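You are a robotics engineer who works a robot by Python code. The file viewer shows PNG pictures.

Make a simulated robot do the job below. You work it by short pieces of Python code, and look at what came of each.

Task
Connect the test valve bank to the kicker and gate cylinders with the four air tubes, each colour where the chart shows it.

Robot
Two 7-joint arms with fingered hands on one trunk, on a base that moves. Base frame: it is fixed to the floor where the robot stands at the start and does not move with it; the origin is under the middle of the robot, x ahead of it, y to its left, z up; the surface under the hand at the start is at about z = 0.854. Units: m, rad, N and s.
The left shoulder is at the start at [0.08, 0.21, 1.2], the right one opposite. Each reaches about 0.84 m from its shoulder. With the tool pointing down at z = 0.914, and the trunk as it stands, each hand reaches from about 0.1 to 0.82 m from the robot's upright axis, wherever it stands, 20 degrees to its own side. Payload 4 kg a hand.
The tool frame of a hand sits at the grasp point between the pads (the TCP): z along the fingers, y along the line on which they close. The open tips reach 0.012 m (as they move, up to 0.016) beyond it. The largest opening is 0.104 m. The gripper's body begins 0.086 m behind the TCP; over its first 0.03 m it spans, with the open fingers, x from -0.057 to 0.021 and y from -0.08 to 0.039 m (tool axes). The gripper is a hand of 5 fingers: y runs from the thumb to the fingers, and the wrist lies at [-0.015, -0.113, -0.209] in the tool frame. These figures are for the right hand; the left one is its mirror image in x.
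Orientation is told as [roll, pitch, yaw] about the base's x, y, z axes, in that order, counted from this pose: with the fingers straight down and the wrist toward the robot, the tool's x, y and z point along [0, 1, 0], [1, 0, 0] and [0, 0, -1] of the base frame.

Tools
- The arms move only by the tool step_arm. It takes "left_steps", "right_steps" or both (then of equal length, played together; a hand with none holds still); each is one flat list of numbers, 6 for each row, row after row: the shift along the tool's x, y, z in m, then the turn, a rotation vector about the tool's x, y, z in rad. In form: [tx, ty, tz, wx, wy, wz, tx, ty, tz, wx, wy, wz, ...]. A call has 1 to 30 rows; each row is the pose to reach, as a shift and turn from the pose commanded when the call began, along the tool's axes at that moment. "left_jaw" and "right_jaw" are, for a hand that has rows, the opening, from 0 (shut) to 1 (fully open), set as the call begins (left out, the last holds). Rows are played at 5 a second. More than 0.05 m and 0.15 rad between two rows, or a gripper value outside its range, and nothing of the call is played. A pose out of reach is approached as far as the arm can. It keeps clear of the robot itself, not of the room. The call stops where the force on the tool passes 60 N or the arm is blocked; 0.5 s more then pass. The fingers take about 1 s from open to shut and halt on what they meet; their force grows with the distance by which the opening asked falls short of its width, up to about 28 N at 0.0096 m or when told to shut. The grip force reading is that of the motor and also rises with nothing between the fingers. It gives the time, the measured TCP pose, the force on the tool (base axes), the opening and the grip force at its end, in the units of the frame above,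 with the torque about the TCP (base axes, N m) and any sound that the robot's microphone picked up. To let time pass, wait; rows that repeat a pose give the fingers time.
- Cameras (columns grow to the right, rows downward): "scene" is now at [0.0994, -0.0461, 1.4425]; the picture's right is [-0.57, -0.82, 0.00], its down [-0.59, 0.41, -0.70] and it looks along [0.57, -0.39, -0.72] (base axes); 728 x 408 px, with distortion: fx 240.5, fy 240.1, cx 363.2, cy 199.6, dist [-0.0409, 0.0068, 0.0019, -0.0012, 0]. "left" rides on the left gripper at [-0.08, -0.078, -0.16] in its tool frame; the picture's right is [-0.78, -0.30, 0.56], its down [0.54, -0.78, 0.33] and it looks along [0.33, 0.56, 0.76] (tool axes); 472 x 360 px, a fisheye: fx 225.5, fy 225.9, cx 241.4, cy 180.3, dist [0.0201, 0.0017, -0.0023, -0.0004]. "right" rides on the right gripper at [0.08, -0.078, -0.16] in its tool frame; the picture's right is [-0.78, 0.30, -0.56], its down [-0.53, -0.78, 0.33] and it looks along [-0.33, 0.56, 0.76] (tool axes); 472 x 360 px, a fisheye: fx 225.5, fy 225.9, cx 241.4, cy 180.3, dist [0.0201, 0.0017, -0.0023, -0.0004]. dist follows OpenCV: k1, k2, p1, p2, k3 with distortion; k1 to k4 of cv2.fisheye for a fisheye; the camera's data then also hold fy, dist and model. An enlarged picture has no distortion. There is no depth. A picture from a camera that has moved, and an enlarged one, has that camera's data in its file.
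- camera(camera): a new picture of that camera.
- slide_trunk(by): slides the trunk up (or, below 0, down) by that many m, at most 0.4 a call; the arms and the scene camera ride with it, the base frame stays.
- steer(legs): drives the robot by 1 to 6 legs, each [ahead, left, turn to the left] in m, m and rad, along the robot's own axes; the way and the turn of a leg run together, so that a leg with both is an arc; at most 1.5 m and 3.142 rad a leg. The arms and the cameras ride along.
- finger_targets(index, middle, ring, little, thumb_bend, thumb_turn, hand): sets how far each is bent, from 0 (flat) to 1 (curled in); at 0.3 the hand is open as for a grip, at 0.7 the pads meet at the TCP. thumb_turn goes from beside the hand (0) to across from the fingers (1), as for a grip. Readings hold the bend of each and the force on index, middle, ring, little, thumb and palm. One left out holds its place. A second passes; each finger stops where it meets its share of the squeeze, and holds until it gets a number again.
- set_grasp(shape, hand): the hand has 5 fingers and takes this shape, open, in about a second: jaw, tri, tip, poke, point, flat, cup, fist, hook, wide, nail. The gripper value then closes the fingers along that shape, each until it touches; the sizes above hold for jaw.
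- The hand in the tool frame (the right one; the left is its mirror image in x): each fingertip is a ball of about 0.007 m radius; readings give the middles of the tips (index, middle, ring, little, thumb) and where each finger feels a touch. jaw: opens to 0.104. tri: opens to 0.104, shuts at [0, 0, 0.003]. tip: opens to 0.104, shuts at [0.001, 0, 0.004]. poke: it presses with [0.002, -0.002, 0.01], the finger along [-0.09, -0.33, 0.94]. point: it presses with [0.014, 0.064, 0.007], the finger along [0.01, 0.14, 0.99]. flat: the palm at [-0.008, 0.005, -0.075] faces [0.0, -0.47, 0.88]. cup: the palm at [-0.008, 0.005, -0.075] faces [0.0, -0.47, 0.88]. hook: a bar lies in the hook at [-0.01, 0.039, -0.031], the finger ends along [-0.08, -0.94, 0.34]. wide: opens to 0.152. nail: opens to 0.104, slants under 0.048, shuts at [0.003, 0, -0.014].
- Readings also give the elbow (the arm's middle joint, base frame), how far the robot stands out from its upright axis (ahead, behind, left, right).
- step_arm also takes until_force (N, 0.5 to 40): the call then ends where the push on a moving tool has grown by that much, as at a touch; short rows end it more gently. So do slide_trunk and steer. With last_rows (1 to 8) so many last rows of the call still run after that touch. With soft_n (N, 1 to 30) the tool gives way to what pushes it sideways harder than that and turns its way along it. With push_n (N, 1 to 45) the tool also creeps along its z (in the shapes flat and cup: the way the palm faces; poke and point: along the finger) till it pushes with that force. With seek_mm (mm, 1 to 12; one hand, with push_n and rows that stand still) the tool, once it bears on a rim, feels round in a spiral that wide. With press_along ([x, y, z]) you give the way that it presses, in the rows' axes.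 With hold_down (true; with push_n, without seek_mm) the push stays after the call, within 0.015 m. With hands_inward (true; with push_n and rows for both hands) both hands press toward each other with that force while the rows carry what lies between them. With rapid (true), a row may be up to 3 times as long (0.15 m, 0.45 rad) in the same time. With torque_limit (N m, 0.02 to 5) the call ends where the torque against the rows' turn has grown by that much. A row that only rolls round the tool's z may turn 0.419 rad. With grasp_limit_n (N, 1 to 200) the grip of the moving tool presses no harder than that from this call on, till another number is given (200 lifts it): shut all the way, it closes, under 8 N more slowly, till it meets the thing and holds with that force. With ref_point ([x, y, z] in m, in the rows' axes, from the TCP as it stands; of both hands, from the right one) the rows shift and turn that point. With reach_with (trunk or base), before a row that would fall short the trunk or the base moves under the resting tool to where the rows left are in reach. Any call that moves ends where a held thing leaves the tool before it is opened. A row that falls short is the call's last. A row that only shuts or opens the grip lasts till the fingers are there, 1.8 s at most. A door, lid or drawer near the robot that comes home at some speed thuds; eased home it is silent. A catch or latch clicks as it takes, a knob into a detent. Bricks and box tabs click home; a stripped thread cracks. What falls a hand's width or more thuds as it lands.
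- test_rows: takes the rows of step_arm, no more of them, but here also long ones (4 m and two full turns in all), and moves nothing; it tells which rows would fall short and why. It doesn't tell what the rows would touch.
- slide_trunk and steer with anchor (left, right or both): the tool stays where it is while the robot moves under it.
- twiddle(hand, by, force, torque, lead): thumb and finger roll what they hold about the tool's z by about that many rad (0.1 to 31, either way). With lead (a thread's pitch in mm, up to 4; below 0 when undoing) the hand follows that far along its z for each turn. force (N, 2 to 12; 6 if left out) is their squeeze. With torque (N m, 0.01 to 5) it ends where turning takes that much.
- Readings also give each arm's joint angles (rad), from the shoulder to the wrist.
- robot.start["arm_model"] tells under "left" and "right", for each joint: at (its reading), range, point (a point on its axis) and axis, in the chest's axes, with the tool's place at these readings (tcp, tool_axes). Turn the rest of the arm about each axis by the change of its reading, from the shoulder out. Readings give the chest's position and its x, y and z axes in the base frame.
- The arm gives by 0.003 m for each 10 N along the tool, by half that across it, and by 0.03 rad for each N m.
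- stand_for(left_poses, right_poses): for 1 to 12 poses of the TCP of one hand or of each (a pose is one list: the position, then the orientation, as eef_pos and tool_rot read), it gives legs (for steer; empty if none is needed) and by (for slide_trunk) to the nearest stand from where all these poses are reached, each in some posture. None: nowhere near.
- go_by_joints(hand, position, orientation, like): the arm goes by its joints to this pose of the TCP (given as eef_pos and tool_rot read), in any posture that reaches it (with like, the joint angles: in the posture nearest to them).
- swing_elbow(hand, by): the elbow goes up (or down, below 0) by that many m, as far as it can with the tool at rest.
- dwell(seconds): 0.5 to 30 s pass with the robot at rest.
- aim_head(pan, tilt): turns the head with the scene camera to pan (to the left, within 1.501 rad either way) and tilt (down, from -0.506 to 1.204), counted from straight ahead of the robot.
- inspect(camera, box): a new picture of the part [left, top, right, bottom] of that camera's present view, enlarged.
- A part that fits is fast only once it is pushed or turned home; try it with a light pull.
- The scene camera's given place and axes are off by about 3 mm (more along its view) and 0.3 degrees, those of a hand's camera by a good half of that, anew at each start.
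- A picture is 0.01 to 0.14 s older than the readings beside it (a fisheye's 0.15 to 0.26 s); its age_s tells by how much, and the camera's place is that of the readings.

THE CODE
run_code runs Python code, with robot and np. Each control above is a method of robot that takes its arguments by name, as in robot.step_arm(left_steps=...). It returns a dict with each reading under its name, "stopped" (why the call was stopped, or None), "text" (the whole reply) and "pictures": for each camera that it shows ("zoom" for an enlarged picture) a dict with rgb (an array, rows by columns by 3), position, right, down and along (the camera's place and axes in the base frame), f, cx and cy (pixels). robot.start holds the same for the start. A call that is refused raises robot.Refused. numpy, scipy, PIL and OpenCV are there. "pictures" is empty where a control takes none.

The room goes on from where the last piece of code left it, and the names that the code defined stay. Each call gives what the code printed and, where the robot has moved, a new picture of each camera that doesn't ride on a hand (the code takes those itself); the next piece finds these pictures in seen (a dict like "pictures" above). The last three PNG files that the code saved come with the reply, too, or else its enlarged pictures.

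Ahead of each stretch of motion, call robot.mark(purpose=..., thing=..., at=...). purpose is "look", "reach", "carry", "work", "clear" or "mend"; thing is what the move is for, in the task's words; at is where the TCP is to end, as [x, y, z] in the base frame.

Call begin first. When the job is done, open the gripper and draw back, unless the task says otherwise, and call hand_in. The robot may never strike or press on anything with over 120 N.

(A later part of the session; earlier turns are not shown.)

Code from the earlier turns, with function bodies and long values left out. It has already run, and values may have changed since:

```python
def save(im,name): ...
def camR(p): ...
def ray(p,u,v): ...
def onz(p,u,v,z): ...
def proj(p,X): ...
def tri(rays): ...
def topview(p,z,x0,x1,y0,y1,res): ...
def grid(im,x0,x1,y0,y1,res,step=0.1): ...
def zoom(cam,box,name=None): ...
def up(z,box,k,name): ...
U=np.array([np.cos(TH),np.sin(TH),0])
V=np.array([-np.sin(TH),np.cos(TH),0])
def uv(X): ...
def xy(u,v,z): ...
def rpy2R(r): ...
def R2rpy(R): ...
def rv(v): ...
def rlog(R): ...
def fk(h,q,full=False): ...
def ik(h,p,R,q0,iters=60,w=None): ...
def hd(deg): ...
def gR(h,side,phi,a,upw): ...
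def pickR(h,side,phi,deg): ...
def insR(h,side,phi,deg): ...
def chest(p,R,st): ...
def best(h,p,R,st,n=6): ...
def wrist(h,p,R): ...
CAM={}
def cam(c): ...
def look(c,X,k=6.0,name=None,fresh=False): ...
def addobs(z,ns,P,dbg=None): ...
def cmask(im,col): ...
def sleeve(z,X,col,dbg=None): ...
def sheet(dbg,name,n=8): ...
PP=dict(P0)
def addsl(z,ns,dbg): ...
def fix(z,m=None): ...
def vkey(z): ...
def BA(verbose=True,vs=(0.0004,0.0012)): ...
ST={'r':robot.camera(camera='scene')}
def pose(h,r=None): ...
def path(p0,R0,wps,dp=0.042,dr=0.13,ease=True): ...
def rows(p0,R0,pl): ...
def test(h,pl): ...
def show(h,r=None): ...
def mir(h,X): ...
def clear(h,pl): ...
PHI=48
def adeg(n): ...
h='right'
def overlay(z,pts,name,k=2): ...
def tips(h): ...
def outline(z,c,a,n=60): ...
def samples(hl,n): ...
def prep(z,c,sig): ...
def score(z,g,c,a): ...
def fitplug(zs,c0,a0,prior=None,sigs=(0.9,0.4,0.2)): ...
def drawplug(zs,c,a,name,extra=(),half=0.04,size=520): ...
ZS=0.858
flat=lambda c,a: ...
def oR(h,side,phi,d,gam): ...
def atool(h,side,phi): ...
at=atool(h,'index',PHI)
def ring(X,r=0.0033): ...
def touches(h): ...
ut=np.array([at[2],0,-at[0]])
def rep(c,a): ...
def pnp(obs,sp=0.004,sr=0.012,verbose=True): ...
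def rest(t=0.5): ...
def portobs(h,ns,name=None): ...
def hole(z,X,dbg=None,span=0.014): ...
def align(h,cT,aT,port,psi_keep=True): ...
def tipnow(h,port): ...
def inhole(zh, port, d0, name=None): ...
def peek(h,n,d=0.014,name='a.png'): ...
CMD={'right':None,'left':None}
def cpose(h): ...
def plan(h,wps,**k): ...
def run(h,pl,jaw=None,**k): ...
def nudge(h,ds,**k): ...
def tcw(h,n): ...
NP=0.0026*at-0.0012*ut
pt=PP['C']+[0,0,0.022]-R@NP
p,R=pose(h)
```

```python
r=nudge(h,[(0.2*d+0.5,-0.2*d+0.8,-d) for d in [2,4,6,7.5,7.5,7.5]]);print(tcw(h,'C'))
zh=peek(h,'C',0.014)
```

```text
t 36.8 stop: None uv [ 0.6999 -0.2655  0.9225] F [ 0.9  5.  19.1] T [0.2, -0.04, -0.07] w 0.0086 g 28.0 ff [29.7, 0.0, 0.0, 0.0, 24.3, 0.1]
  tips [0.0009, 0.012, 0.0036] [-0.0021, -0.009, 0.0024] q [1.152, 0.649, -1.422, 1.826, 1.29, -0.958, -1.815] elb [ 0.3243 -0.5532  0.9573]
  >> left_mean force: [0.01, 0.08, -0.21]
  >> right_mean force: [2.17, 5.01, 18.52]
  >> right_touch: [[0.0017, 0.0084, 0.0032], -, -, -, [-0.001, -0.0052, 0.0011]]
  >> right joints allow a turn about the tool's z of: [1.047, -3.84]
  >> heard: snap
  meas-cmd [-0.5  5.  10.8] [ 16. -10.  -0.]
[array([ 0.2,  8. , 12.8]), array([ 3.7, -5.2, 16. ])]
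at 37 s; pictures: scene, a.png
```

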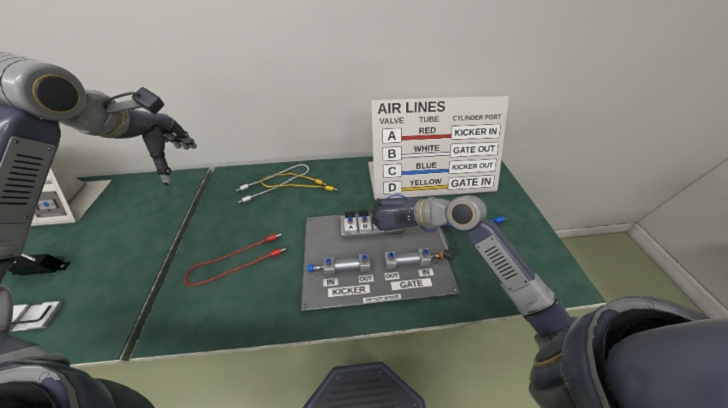

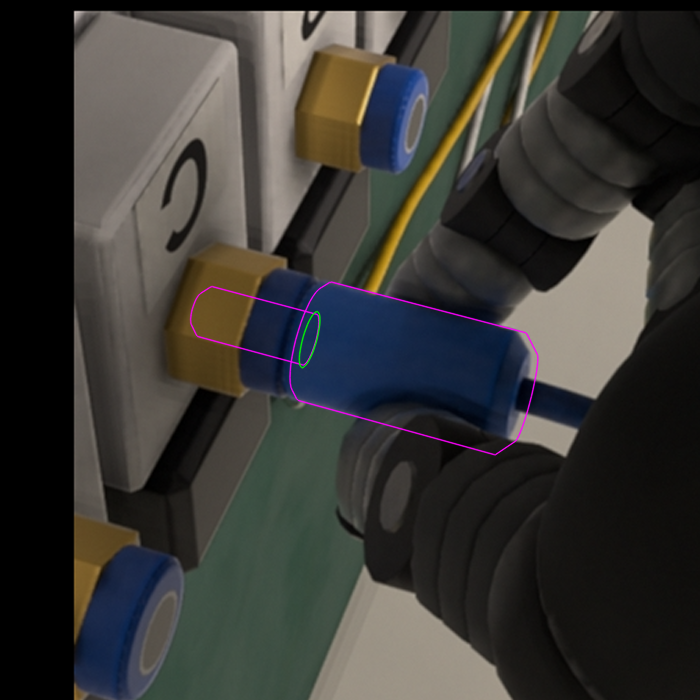

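```python
robot.mark(purpose='work',thing='light pull on blue tube at valve C',at=list(PP['C']+[0,0,0.02]))
p,R=cpose(h);q0=xy(0.699,-0.2655,0.9245)
r=run(h,[(q0,R),(q0+[0,0,0.003],R),(q0+[0,0,0.0045],R),(q0+[0,0,0.0045],R),(q0+[0,0,0.0045],R)]);print(tcw(h,'C'))
zh=peek(h,'C',0.014)
```

```text
t 37.9 stop: None uv [ 0.7001 -0.2656  0.9273] F [-1.3  0.2 -3.5] T [-0.03, 0.02, 0.04] w 0.0085 g 27.9 ff [24.3, 0.0, 0.1, 0.1, 25.4, 0.0]
  tips [0.0015, 0.0114, 0.0041] [0.0007, -0.011, 0.002] q [1.119, 0.675, -1.401, 1.843, 1.265, -0.977, -1.752] elb [ 0.3344 -0.5595  0.9601]
  >> left_mean force: [0.17, -0.44, -0.26]
  >> right_mean force: [-1.32, -0.47, -3.5]
  >> right_touch: [[0.0013, 0.0075, 0.0035], -, -, -, [0.0004, -0.0057, 0.0024]]
  >> right joints allow a turn about the tool's z of: [1.047, -3.84]
  meas-cmd [ 1.1 -0.1 -1.7] [ 2.  5. -0.]
[array([ 1.2,  7.1, 17.6]), array([ 4.3, -5.7, 19. ])]
at 38 s; pictures: scene, a.png
```

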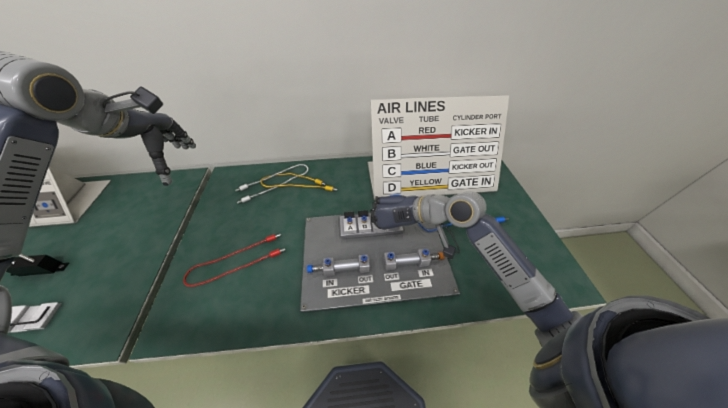

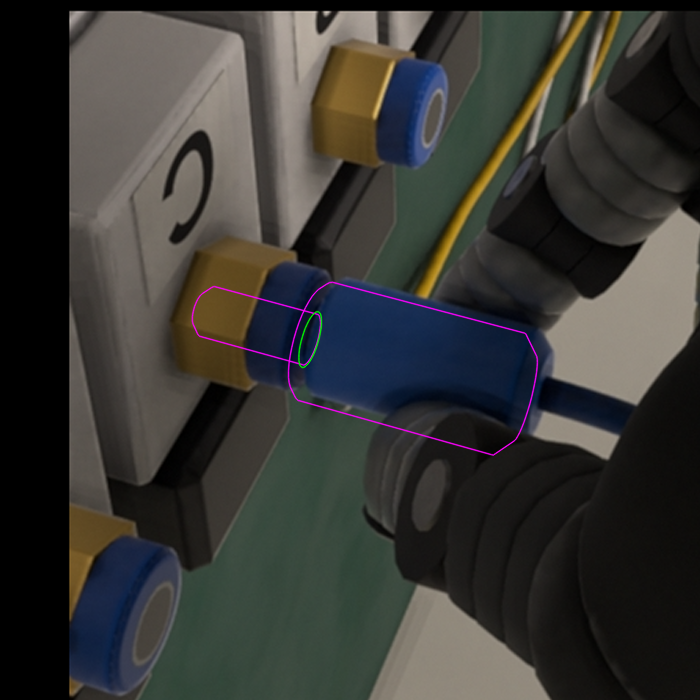

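```python
r=nudge(h,[(0,0.3,2),(0,0.5,3),(0,0.5,3),(0,0.5,3)]);print(tcw(h,'C'))
zh=peek(h,'C',0.014)
```

```text
t 38.8 stop: None uv [ 0.7003 -0.2642  0.9331] F [-0.2 -0.4 -1.5] T [0.01, 0.01, 0.02] w 0.0085 g 28.4 ff [26.0, 0.0, 0.0, 0.0, 25.9, 0.0]
  tips [0.0015, 0.0114, 0.0041] [-0.0006, -0.01, 0.002] q [1.115, 0.679, -1.395, 1.854, 1.265, -0.979, -1.742] elb [ 0.3361 -0.5606  0.9614]
  >> left_mean force: [0.08, -0.23, 0.17]
  >> right_mean force: [-0.95, 0.07, -1.94]
  >> right_touch: [[0.0011, 0.0077, 0.004], -, -, -, [-0.0003, -0.0058, 0.0008]]
  >> right joints allow a turn about the tool's z of: [1.047, -3.84]
  meas-cmd [1.3 0.8 1.1] [ 2. -0. -2.]
[array([ 1.9,  8.9, 23.2]), array([ 3.7, -4.6, 26.3])]
at 39 s; pictures: scene, a.png
```

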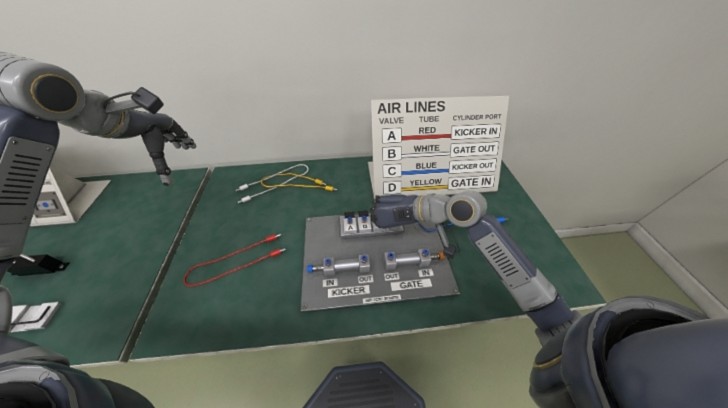

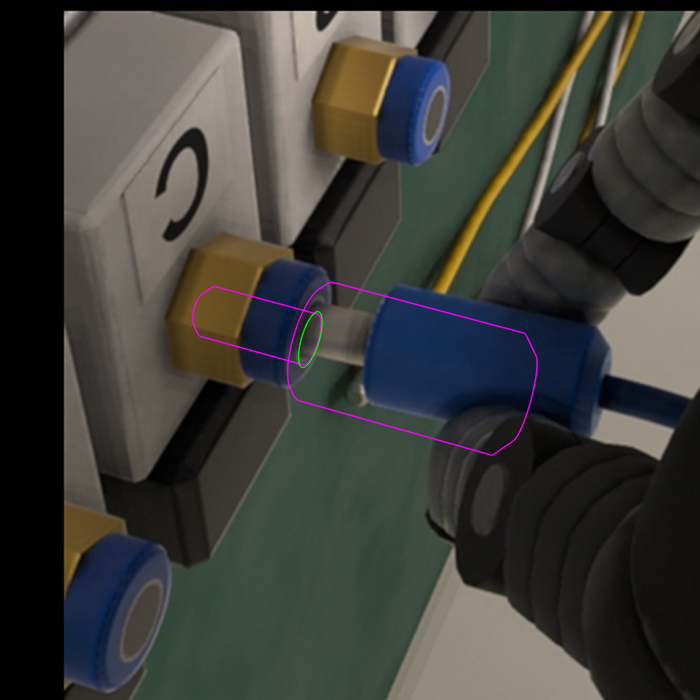

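```python
robot.mark(purpose='mend',thing='push blue tube home again in valve C',at=list(PP['C']+[0,0,0.018]))
p,R=cpose(h);q0=xy(0.699,-0.2655,0.9285)
pl=[(q0+xy(0.15*d,-0.22*d,-d)*0.001,R) for d in [0,4,8,11,13,13,13]]
r=run(h,pl);print(tcw(h,'C'))
zh=peek(h,'C',0.014)
```

```text
t 40.3 stop: None uv [ 0.6997 -0.2639  0.9248] F [-0.2  4.4 16. ] T [0.14, -0.01, -0.02] w 0.0085 g 28.2 ff [28.4, 0.0, 0.0, 0.0, 24.8, 0.1]
  tips [0.0004, 0.0117, 0.0043] [-0.0045, -0.0091, 0.0018] q [1.14, 0.651, -1.412, 1.831, 1.279, -0.962, -1.798] elb [ 0.3324 -0.5534  0.9592]
  >> left_mean force: [-0.04, 0.23, 0.39]
  >> right_mean force: [0.37, 4.21, 16.56]
  >> right_touch: [[0.0012, 0.0082, 0.0037], -, -, -, [-0.0029, -0.0053, 0.001]]
  >> right joints allow a turn about the tool's z of: [1.047, -3.84]
  meas-cmd [-1.2  4.5  9.3] [ 14. -11.  -0.]
[array([ 0.8,  9.6, 15.1]), array([ 4.6, -3.4, 19.9])]
at 40 s; pictures: scene, a.png
```

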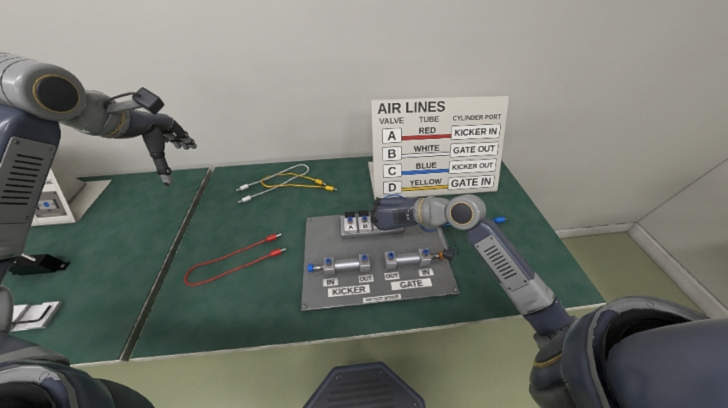

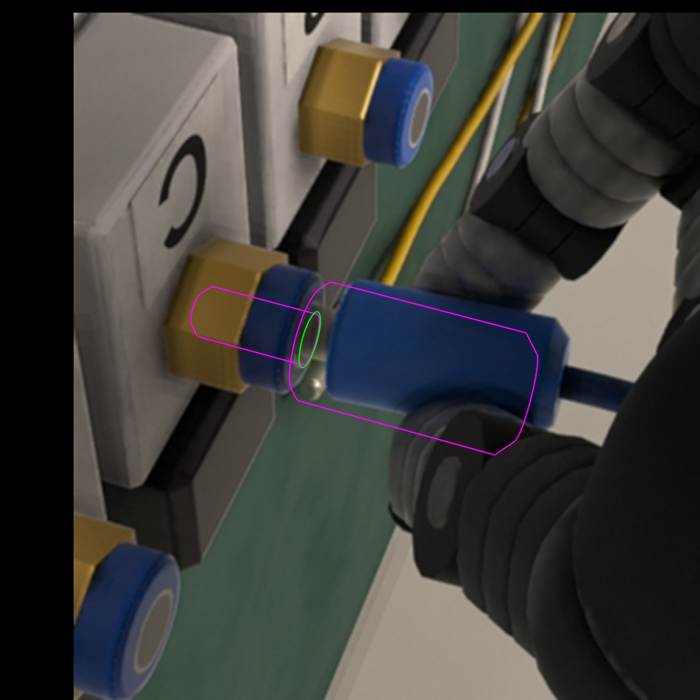

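```python
r=nudge(h,[(0.2*d,-0.3*d,-d) for d in [2,4,5.5,5.5,5.5]]);print(tcw(h,'C'))
zh=peek(h,'C',0.014)
```

```text
t 41.4 stop: None uv [ 0.6998 -0.2656  0.9196] F [-2.3  5.2 18.7] T [0.24, -0.03, -0.03] w 0.0086 g 28.4 ff [29.3, 0.0, 0.0, 0.0, 24.0, 0.0]
  tips [0.0004, 0.0117, 0.0043] [-0.0045, -0.0091, 0.0018] q [1.148, 0.654, -1.429, 1.819, 1.297, -0.948, -1.817] elb [ 0.3263 -0.5584  0.9587]
  >> left_mean force: [0.02, -0.03, -0.56]
  >> right_mean force: [-0.77, 4.84, 17.21]
  >> right_touch: [[0.0008, 0.009, 0.0029], -, -, -, [-0.003, -0.0038, -0.0009]]
  >> right joints allow a turn about the tool's z of: [1.047, -3.84]
  meas-cmd [-2.3  4.5  9.6] [17. -8.  3.]
[array([ 0.3,  8.6, 10.8]), array([ 2.9, -4. , 15.9])]
at 41 s; pictures: scene, a.png
```

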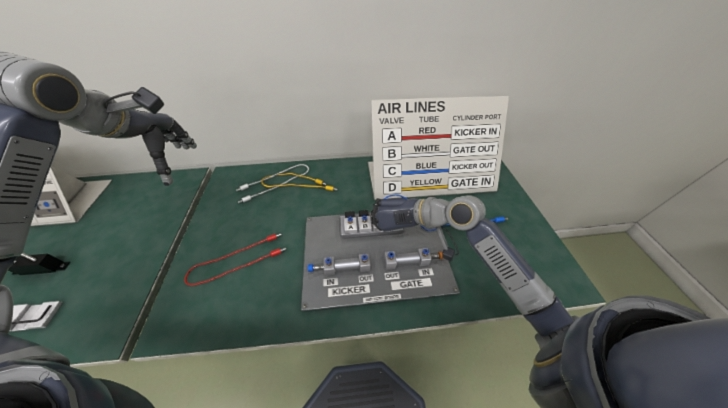

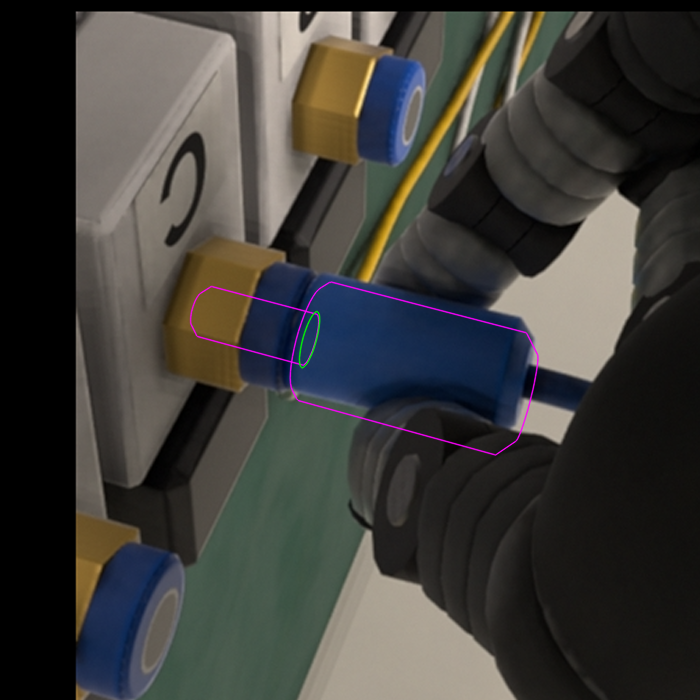

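```python
S=cam('scene');X=onz(fix(dict(S,cam='scene')),500,219,ZS);print(uv(X))
z=look('scene',X,6,'a.png');zB=z
z=look('scene',xy(0.66,-0.42,0.9),2.6,'b.png')
up(cam('right'),(0,0,472,360),2,'c.png')
```

```text
[ 0.6863 -0.6397  0.858 ]
at 41 s; pictures: a.png, b.png, c.png
```

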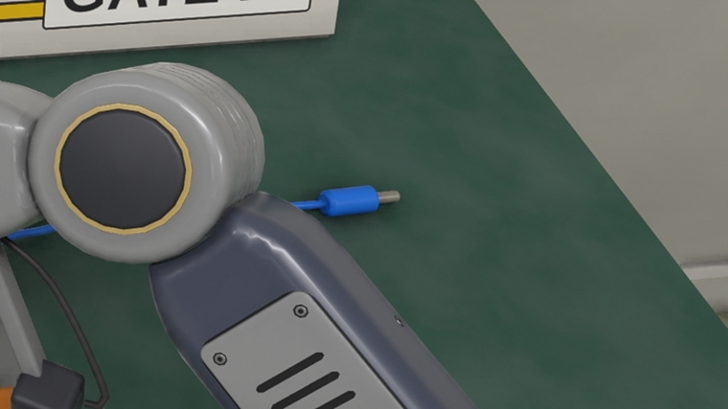

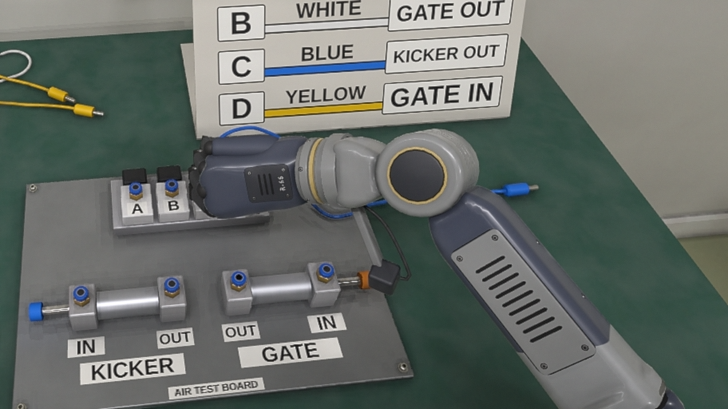

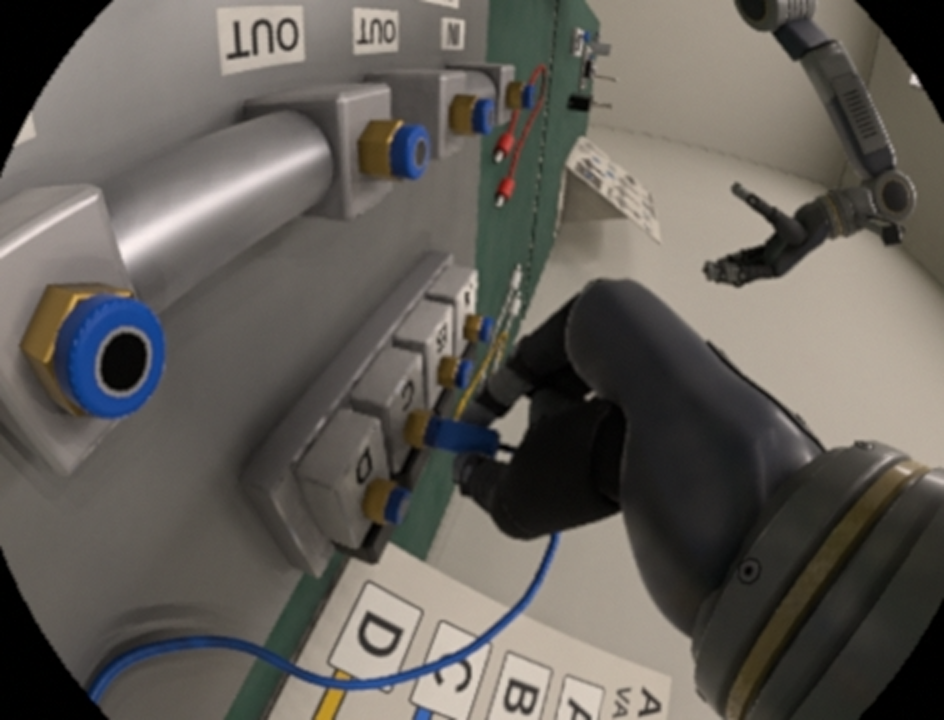

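```python
def onmat(z,tip_px,back_px,name=None):
    zz=fix(z);t=onz(zz,*tip_px,ZS);b=onz(zz,*back_px,ZS);a=(t-b)/np.linalg.norm(t-b)
    c,a=fitplug([z],b+(t-b)*0.325,a,flat);d=float(np.degrees(np.arctan2(a@V,a@U)));print(uv(c),round(d,1),round(np.linalg.norm(t-b),4))
    if name: drawplug([z],c,a,name)
    return c,d
ZS=0.858
cB,dg=onmat(zB,(399,196),(321,204),'a.png')
def utool(h,side,phi):
    a=atool(h,side,phi);return np.array([np.sign(a[0])*a[2],0,-abs(a[0])])
def pickpose(h,side,c,dg,phi=PHI,back=0.003,zt=0.8622):
    R=pickR(h,side,phi,dg);p=c-back*hd(dg)-R@mir(h,[0.0012,-0.0005,0.003]);p[2]=zt;return p,R
pg,Rp=pickpose(h,'little',cB,dg)
p,R=cpose(h);pm=pose(h)[0];q0=xy(0.699,-0.2655,0.921)
def mixR(Ra,Rb,t): return Ra@rv(rlog(Ra.T@Rb)*t)
pl0=[(q0,R),(q0+[0,0,0.001],R)]
wps=[(q0+0.04*hd(195)+[0,0,0.012],R),(xy(0.615,-0.32,0.975),mixR(R,Rp,0.12)),(xy(0.61,-0.47,0.99),mixR(R,Rp,0.6)),(xy(0.665,-0.615,0.935),mixR(R,Rp,0.97)),(pg+[0,0,0.03],Rp)]
pl=pl0+path(*pl0[-1],wps);pl+=[pl[-1]];clear(h,pl)
def test(h,pl):
    p0,R0=cpose(h);r=robot.test_rows(**{h+'_steps':rows(p0,R0,pl[:30])});return r['text']
print(test(h,pl))
for i in range(0,len(pl),2):
    p_,R_=pl[i];print(i,uv(p_),'cam',uv(p_+R_@[0.085,-0.085,-0.172]),'mcp',uv(p_+R_@[-0.046,0.015,-0.08]),'pip',uv(p_+R_@[0.008,0.035,-0.03]))
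```

```text
[ 0.685  -0.6373  0.858 ] -88.7 0.0432
21 rows {'table': (0.048, 'idxPIP', 19), 'wall': (0.296, 'idxPIP', 19), 'chart': (0.075, 'idxPIP', 19), 'valves': (0.015, 'idxPIP', 0), 'cyl': (0.026, 'cam', 0)}
every row is in reach
right fingertips at the last pose, as now bent (base frame): [[0.442, -0.832, 0.888], [0.44, -0.794, 0.942], [0.436, -0.801, 0.958], [0.433, -0.806, 0.969], [0.422, -0.827, 0.894]]
0 [ 0.699  -0.2655  0.921 ] cam [ 0.5394 -0.396   0.9598] mcp [ 0.6614 -0.2598  1.0064] pip [ 0.6623 -0.239   0.9331]
2 [ 0.6797 -0.2695  0.9262] cam [ 0.5206 -0.4007  0.965 ] mcp [ 0.642  -0.264   1.0116] pip [ 0.6429 -0.2432  0.9382]
4 [ 0.6232 -0.3063  0.9662] cam [ 0.4482 -0.4149  1.0059] mcp [ 0.5877 -0.2965  1.0521] pip [ 0.5905 -0.2753  0.9789]
6 [ 0.6067 -0.3441  0.98  ] cam [ 0.4111 -0.4072  1.0224] mcp [ 0.5763 -0.3276  1.0669] pip [ 0.5829 -0.3063  0.9939]
8 [ 0.5989 -0.3875  0.9861] cam [ 0.3946 -0.4014  1.0322] mcp [ 0.5752 -0.3658  1.0739] pip [ 0.5854 -0.3453  1.0011]
10 [ 0.6008 -0.4345  0.9893] cam [ 0.4004 -0.3986  1.0402] mcp [ 0.585  -0.4093  1.078 ] pip [ 0.5984 -0.3906  1.0053]
12 [ 0.6127 -0.4774  0.9898] cam [ 0.4283 -0.3943  1.0459] mcp [ 0.6053 -0.4509  1.0791] pip [ 0.6215 -0.4346  1.0064]
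14 [ 0.6297 -0.524   0.9809] cam [ 0.4726 -0.3992  1.0426] mcp [ 0.6309 -0.4982  1.0708] pip [ 0.6491 -0.485   0.9979]
16 [ 0.6507 -0.5794  0.9587] cam [ 0.5304 -0.4211  1.0259] mcp [ 0.6599 -0.5565  1.0489] pip [ 0.6794 -0.5467  0.9758]
18 [ 0.6789 -0.6289  0.9063] cam [ 0.5873 -0.4538  0.977 ] mcp [ 0.693  -0.6089  0.9966] pip [ 0.7129 -0.6016  0.9233]
20 [ 0.6854 -0.6331  0.8922] cam [ 0.5964 -0.4568  0.9631] mcp [ 0.7    -0.6135  0.9824] pip [ 0.7198 -0.6063  0.9091]
at 41 s; pictures: scene, a.png
```

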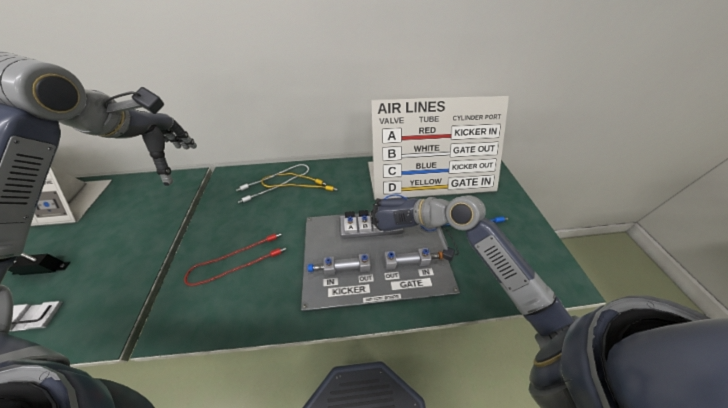

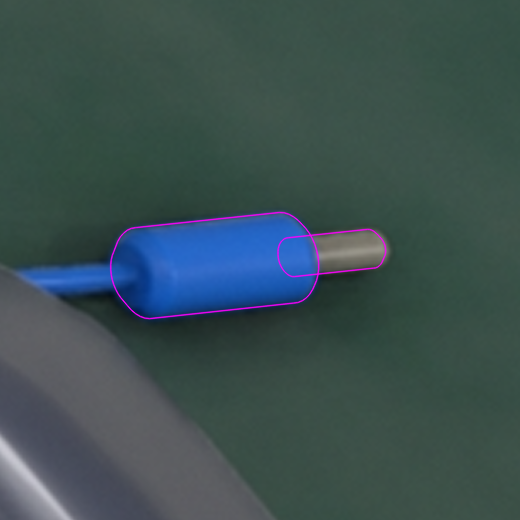

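```python
wps=[(q0+0.035*hd(195)+[0,0,0.012],R),(xy(0.635,-0.305,0.98),oR(h,'index',PHI,185,76)),(xy(0.635,-0.43,1.01),oR(h,'index',PHI,147,56)),(xy(0.672,-0.595,0.945),oR(h,'index',PHI,102,77)),(pg+[0,0,0.03],Rp)]
pl=pl0+path(*pl0[-1],wps);pl+=[pl[-1]]*2;clear(h,pl);print(test(h,pl))
SH={'right':xy(0.274,-0.385,1.2),'left':xy(0.274,0.035,1.2)}
def wd(h,pl): print('wrist-shoulder',[round(float(np.linalg.norm(wrist(h,*x)-SH[h])),2) for x in pl])
wd(h,pl)
robot.mark(purpose='clear',thing='blue plug at valve C',at=list(pl0[-1][0]))
r=run(h,pl0,jaw=0.27)
robot.mark(purpose='reach',thing='blue tube, second end',at=list(pg))
r=run(h,pl[2:])
z=look('scene',xy(0.66,-0.36,0.92),3,'b.png')
zh=look(h,cB,5);drawplug([zh,look('scene',cB)],cB,hd(dg),'a.png')
up(CAM[h],(0,0,472,360),2,'c.png')
```

```text
24 rows {'table': (0.048, 'idxPIP', 21), 'wall': (0.296, 'idxPIP', 21), 'chart': (0.075, 'idxPIP', 21), 'valves': (0.015, 'idxPIP', 0), 'cyl': (0.026, 'cam', 0)}
every row is in reach
right fingertips at the last pose, as now bent (base frame): [[0.442, -0.832, 0.888], [0.44, -0.794, 0.942], [0.436, -0.801, 0.958], [0.433, -0.806, 0.969], [0.422, -0.827, 0.894]]
wrist-shoulder [0.34, 0.33, 0.32, 0.28, 0.27, 0.27, 0.28, 0.28, 0.29, 0.29, 0.29, 0.3, 0.29, 0.29, 0.29, 0.28, 0.28, 0.29, 0.3, 0.31, 0.34, 0.35, 0.35, 0.35]
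t 43.0 stop: None uv [ 0.6989 -0.2657  0.9224] F [-0.5 -0.7 -0.1] T [0.01, -0.01, 0.02] w 0.0256 g 0.0 ff [0.0, 0.0, 0.1, 0.0, 0.1, 0.1]
  tips [0.0001, 0.0202, 0.0038] [0.0003, -0.0218, 0.0022] q [1.134, 0.667, -1.422, 1.84, 1.265, -0.963, -1.768] elb [ 0.3333 -0.5595  0.9604]
  >> right joints allow a turn about the tool's z of: [1.047, -3.84]
  meas-cmd [-0.1 -0.2  0.4] [ 1. -2. -1.]
t 47.6 stop: None uv [ 0.6834 -0.6324  0.8922] F [ 0.9  0.2 -0.4] T [0.03, 0.0, -0.02] w 0.0256 g 0.0 ff [0.0, 0.1, 0.0, 0.0, 0.0, 0.0]
  tips [0.0001, 0.0202, 0.0038] [0.0003, -0.0218, 0.0022] q [1.395, 0.737, -1.443, 1.782, 0.009, -1.234, -0.019] elb [ 0.2901 -0.5826  0.9726]
  >> left_mean force: [-0.37, 0.02, 0.5]
  >> right_mean force: [-0.29, -0.29, -0.13]
  >> right joints allow a turn about the tool's z of: [3.316, -3.491]
  meas-cmd [-2.   0.7  0. ] [2. 2. 5.]
at 48 s; pictures: scene, b.png, a.png, c.png
```

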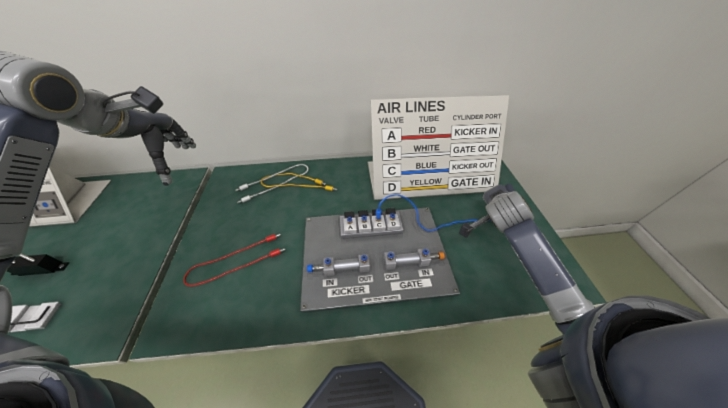

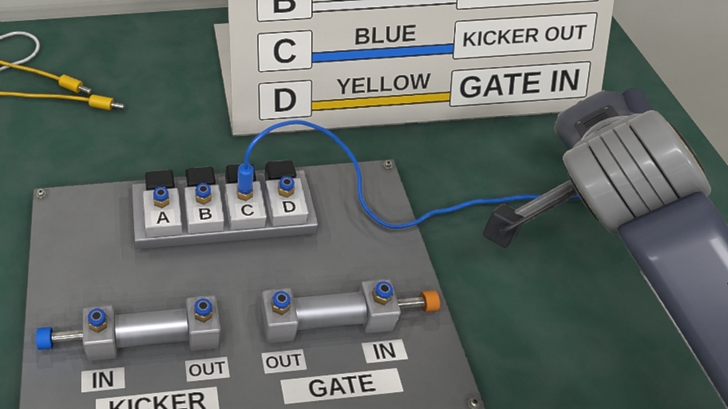

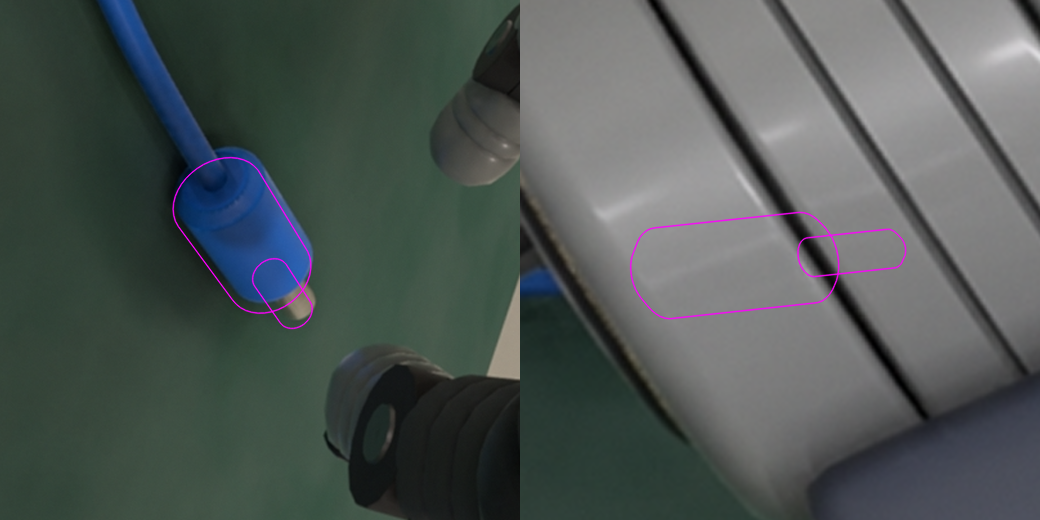

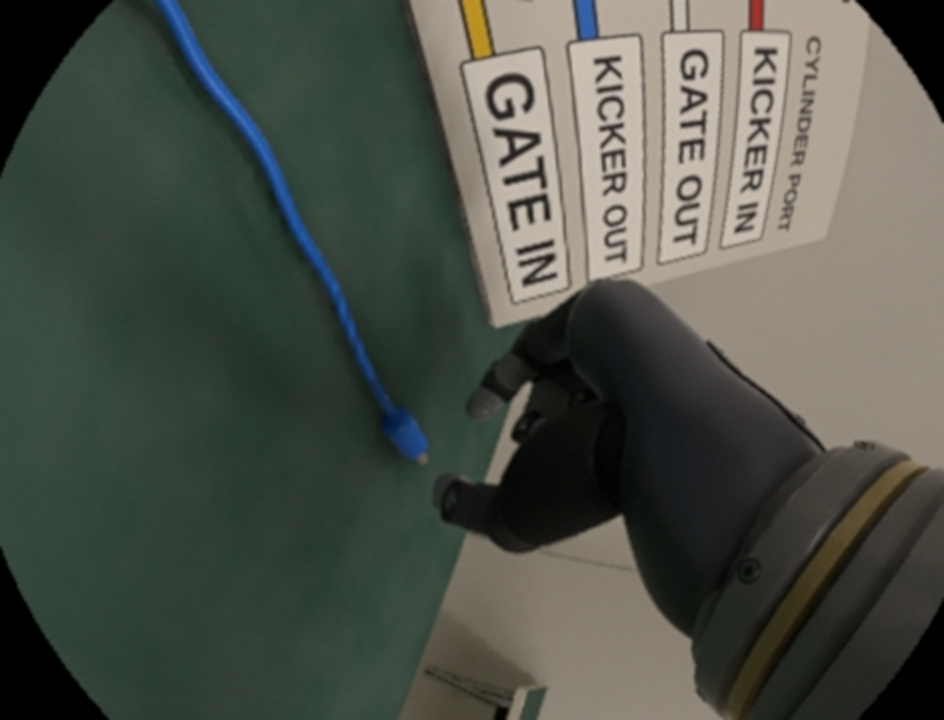

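```python
loose=lambda c,a:((c[2]-ZS)/0.002)**2*0.03+(a[2]/0.03)**2
c,a=fitplug([zh,zB],cB,hd(dg),loose);dg=float(np.degrees(np.arctan2(a@V,a@U)));print(uv(c),dg);drawplug([zh,zB],c,a,'a.png')
cB=c;CMD[h]=None
pg,Rp=pickpose(h,'little',cB,dg,zt=0.8622)
r=run(h,[(pg+[0,0,0.016],Rp),(pg+[0,0,0.005],Rp),(pg+[0,0,0.001],Rp),(pg,Rp),(pg,Rp)])
print([uv(t-cB) for t in tips(h)])
zh=look(h,cB,5);drawplug([zh],cB,hd(dg),'b.png')
```

```text
[ 0.6866 -0.6372  0.8577] -89.16355270203657
t 49.0 stop: None uv [ 0.6883 -0.632   0.8611] F [0.4 0.9 0.4] T [0.0, 0.04, 0.0] w 0.0256 g 0.0 ff [0.0, 0.0, 0.0, 0.0, 0.0, 0.0]
  tips [0.0001, 0.0202, 0.0038] [0.0003, -0.0218, 0.0022] q [1.393, 0.682, -1.475, 1.707, -0.066, -1.166, 0.017] elb [ 0.2866 -0.5733  0.9665]
  >> right joints allow a turn about the tool's z of: [3.142, -3.491]
  meas-cmd [ 1.3  1.1 -1.1] [ 2.  4. -5.]
[array([0.022 , 0.003 , 0.0005]), array([-0.02  ,  0.0038,  0.0017])]
at 49 s; pictures: scene, a.png, b.png
```

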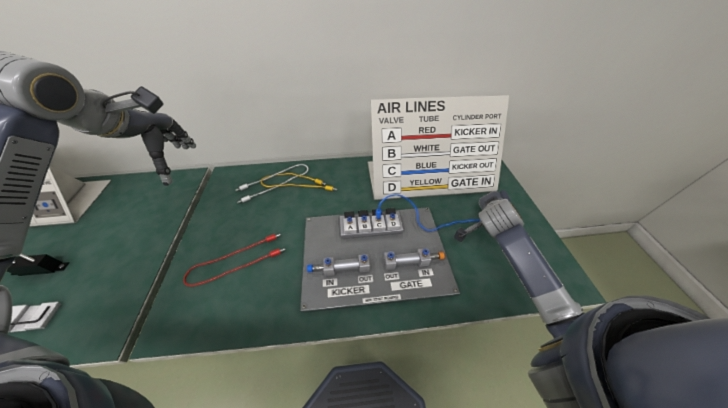

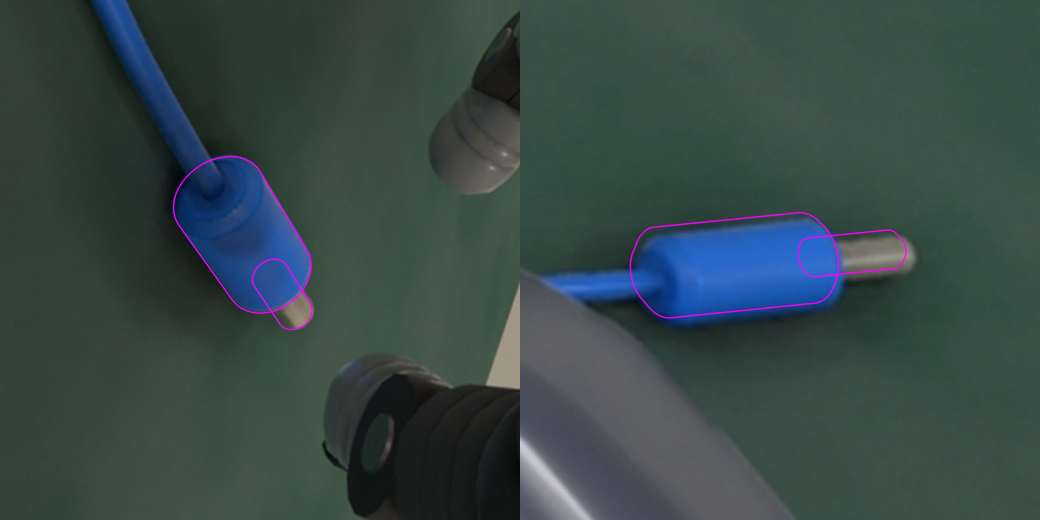

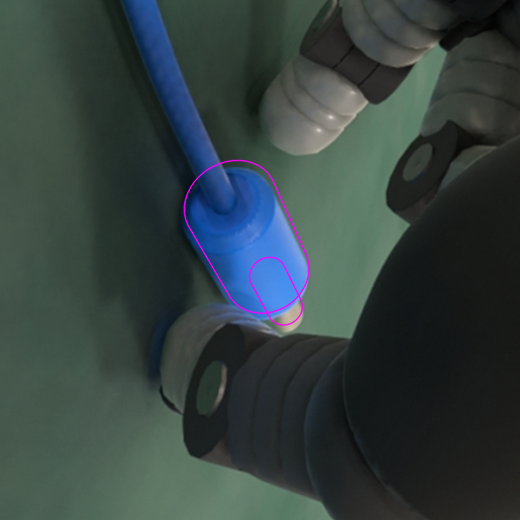

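```python
r=nudge(h,[(-0.7,0,-1.3)]*2,jaw=0)
p,R=pose(h);side='little';at=atool(h,side,PHI);ut=utool(h,side,PHI)
def inhand(zs,c0,a0,ypr=None,sy=0.001,name=None,extra=()):
    p,R=pose(h);tc=touches(h);y0=np.mean([t[1] for t in tc]) if ypr is None else ypr
    pr=lambda c,a:0.02*(((R.T@(c-p))[1]-y0)/sy)**2+0.01*((R.T@a)[1]/0.04)**2
    c,a=fitplug(zs,p+R@c0,R@a0,pr);ct=R.T@(c-p);a_=R.T@a
    print('centre along',round(ct@at*1000,1),'y',round(ct[1]*1000,1),'up',round(ct@ut*1000,1),' axis y',round(a_[1],3),'up',round(a_@ut,3),'score',[round(score(fix(z),prep(z,c,0.2),c,a),2) for z in zs],'touch up/y/along',[np.round([t@ut*1000,t[1]*1000,t@at*1000],1) for t in tc])
    if name: drawplug(zs,c,a,name,extra)
    return ct,a_
zh=look(h,p,5);cT,aT=inhand([zh],0.005*at-0.003*ut+[0,-0.001,0],at,name='a.png')
```

```text
t 49.8 stop: None uv [ 0.6882 -0.6326  0.8623] F [0.6 1.2 2.4] T [-0.04, -0.04, 0.01] w 0.0038 g 9.6 ff [4.3, 0.0, 0.1, 0.0, 1.6, 0.1]
  tips [0.0003, 0.0128, 0.0054] [-0.0003, -0.0129, 0.0039] q [1.395, 0.681, -1.477, 1.709, -0.07, -1.164, 0.019] elb [ 0.2858 -0.5698  0.964 ]
  >> right_touch: [[0.0016, 0.0137, 0.0103], -, -, -, [-0.0005, -0.0072, 0.005]]
  >> right joints allow a turn about the tool's z of: [3.142, -3.491]
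  meas-cmd [1.9 0.5 1.4] [-1.  1. -4.]
centre along 3.3 y 3.4 up -7.2  axis y 0.047 up 0.106 score [np.float64(0.34)] touch up/y/along [array([-8.7, 13.7,  5.7]), array([-3.4, -7.2,  3.7])]
at 50 s; pictures: scene, a.png
```

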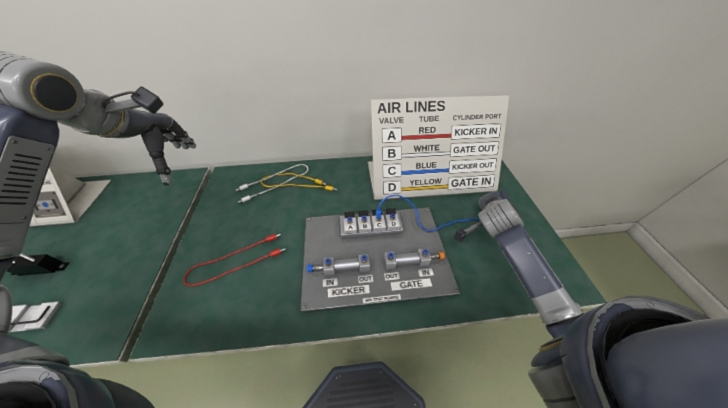

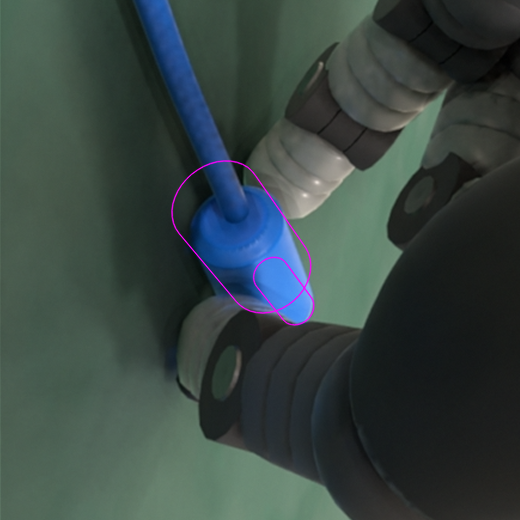

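```python
r=rest();show(h)
p,R=pose(h);zh=look(h,p,5);cT,aT=inhand([zh],0.005*at-0.003*ut+[0,-0.001,0],at,ypr=-0.001,name='a.png')
```

```text
t 50.3 stop: None uv [ 0.688  -0.6332  0.862 ] F [ 1.2 -0.9  3.6] T [-0.07, -0.02, 0.0] w 0.0067 g 28.3 ff [28.1, 0.0, 0.1, 0.1, 26.0, 0.0]
  tips [0.0007, 0.0108, 0.0039] [-0.0012, -0.0103, 0.0013] q [1.396, 0.681, -1.477, 1.707, -0.07, -1.164, 0.019] elb [ 0.2866 -0.571   0.9647]
  >> left_mean force: [-0.11, 0.06, 0.09]
  >> right_mean force: [1.41, -0.84, 2.92]
  >> right_touch: [[0.0018, 0.0079, 0.0047], -, -, -, [-0.0005, -0.0065, 0.0028]]
centre along 2.0 y -0.7 up -3.7  axis y 0.001 up -0.031 score [np.float64(0.34)] touch up/y/along [array([-4.7,  7.9,  1.8]), array([-1.7, -6.5,  2.2])]
at 50 s; pictures: scene, a.png
```

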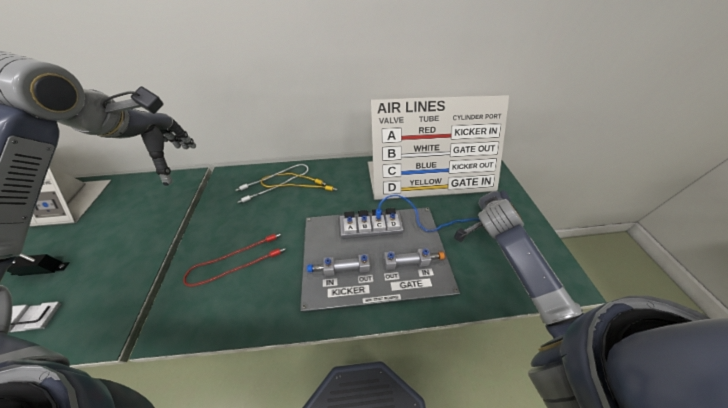

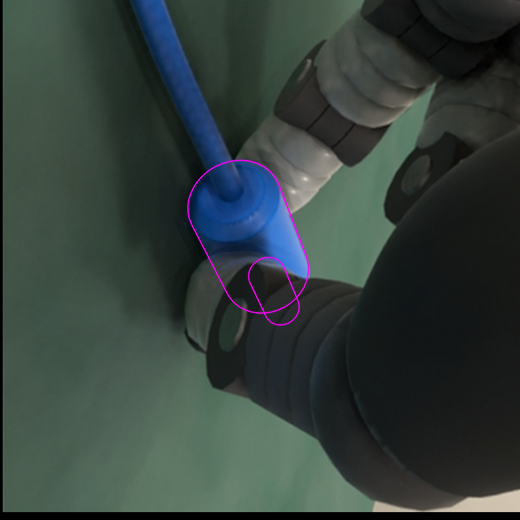

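```python
cT=0.0022*at-0.0036*ut+np.array([0,-0.0003,0]);aT=at.copy()
psi=-58;Ri=insR(h,side,PHI,psi);pe=PP['KO']+[0,0,0.016]-Ri@(cT+0.027*aT)
p,R=cpose(h)
wps=[(p+[0,0,0.03]+0.005*V,R),(xy(0.655,-0.56,0.955),oR(h,side,PHI,-82,25)),(xy(0.60,-0.42,0.995),oR(h,side,PHI,-72,60)),(xy(0.578,-0.27,0.985),oR(h,side,PHI,-62,86)),(pe,Ri)]
pl=plan(h,wps);pl+=[pl[-1]]*2;clear(h,pl);wd(h,pl);t=test(h,pl);print(t)
if t.startswith('every'):
    robot.mark(purpose='carry',thing='blue tube, second end to kicker OUT',at=list(PP['KO']+[0,0,0.018]))
    r=run(h,pl)
    p,R=pose(h)
    zs=[look(h,p-[0,0,0.015],4),look('scene',p-[0,0,0.015])]
    drawplug(zs,p+R@cT,R@aT,'a.png',[ring(PP['KO'])],0.04)
    up(CAM[h],(0,0,472,360),2,'b.png');z=look('scene',xy(0.6,-0.3,0.98),2.4,'c.png')
```

```text
18 rows {'table': (0.037, 'idxPIP', 0), 'wall': (0.295, 'idxPIP', 0), 'chart': (0.074, 'idxPIP', 0), 'valves': (0.053, 'litMCP', 15), 'cyl': (0.022, 'cam', 0)}
wrist-shoulder [0.36, 0.33, 0.31, 0.31, 0.3, 0.3, 0.3, 0.29, 0.29, 0.28, 0.28, 0.29, 0.29, 0.3, 0.31, 0.32, 0.32, 0.32]
every row is in reach
right fingertips at the last pose, as now bent (base frame): [[0.488, -0.393, 0.949], [0.483, -0.441, 0.979], [0.484, -0.459, 0.972], [0.485, -0.471, 0.968], [0.468, -0.4, 0.949]]
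t 51.4 stop: stopped in row 4 (right hand): the held thing left the tool; the commanded pose is now the measured one uv [ 0.6814 -0.6152  0.9093] F [0.  0.  0.5] T [-0.03, 0.01, 0.0] w 0.0001 g 9.5 ff [0.0, 0.0, 0.0, 0.0, 0.1, 0.1]
  tips [0.0005, 0.0061, 0.0047] [-0.0017, -0.0068, 0.0031] q [1.356, 0.742, -1.379, 1.834, 0.079, -1.316, -0.031] elb [ 0.2948 -0.5818  0.974 ]
  >> right joints allow a turn about the tool's z of: [3.316, -3.491]
  >> heard: thud
  >> stopped in row 4 (right hand): the held thing left the tool; the commanded pose is now the measured one
at 51 s; pictures: scene, a.png, b.png, c.png
```

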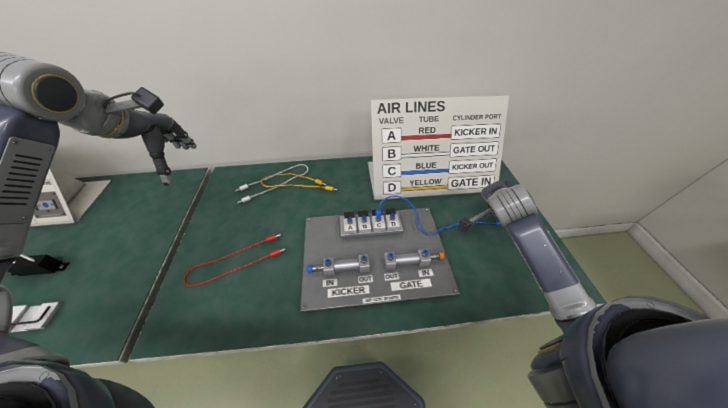

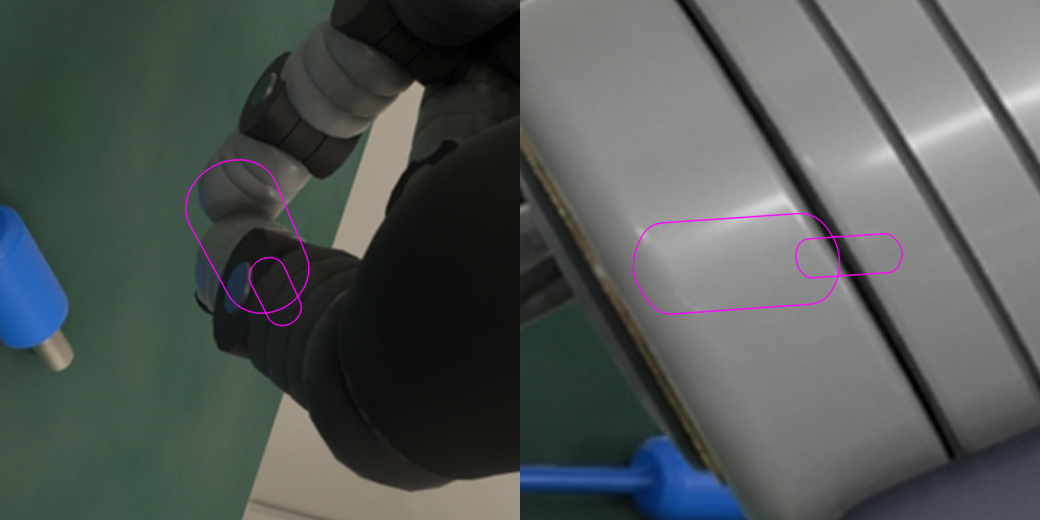

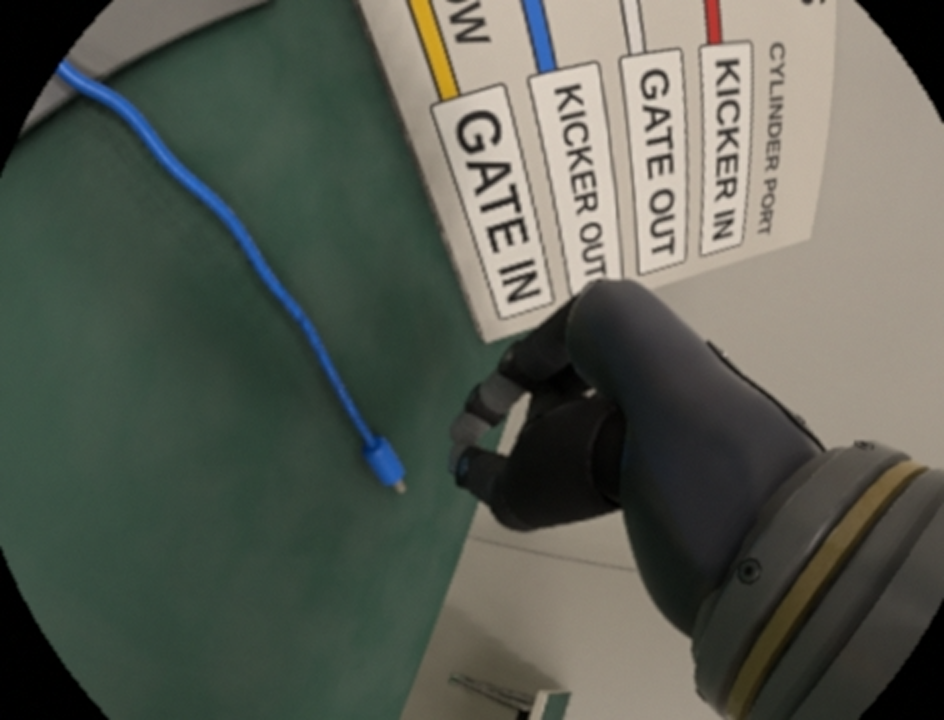

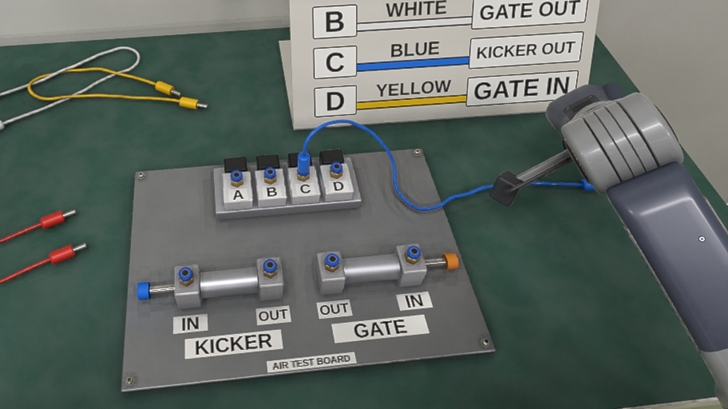

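```python
r=rest()
cam(h);X=onz(fix(dict(CAM[h],cam=h)),192,231,ZS);print(uv(X))
zh=look(h,X,5,'b.png');zs_=look('scene',X,6,'c.png')
c,a=fitplug([zh],X,hd(-92),flat,(1.5,0.9,0.4,0.2));dg=float(np.degrees(np.arctan2(a@V,a@U)));print(uv(c),dg)
drawplug([zh,zs_],c,a,'a.png')
```

```text
[ 0.6726 -0.6325  0.858 ]
[ 0.6718 -0.6303  0.858 ] -96.61283892541566
at 52 s; pictures: scene, b.png, c.png, a.png
```

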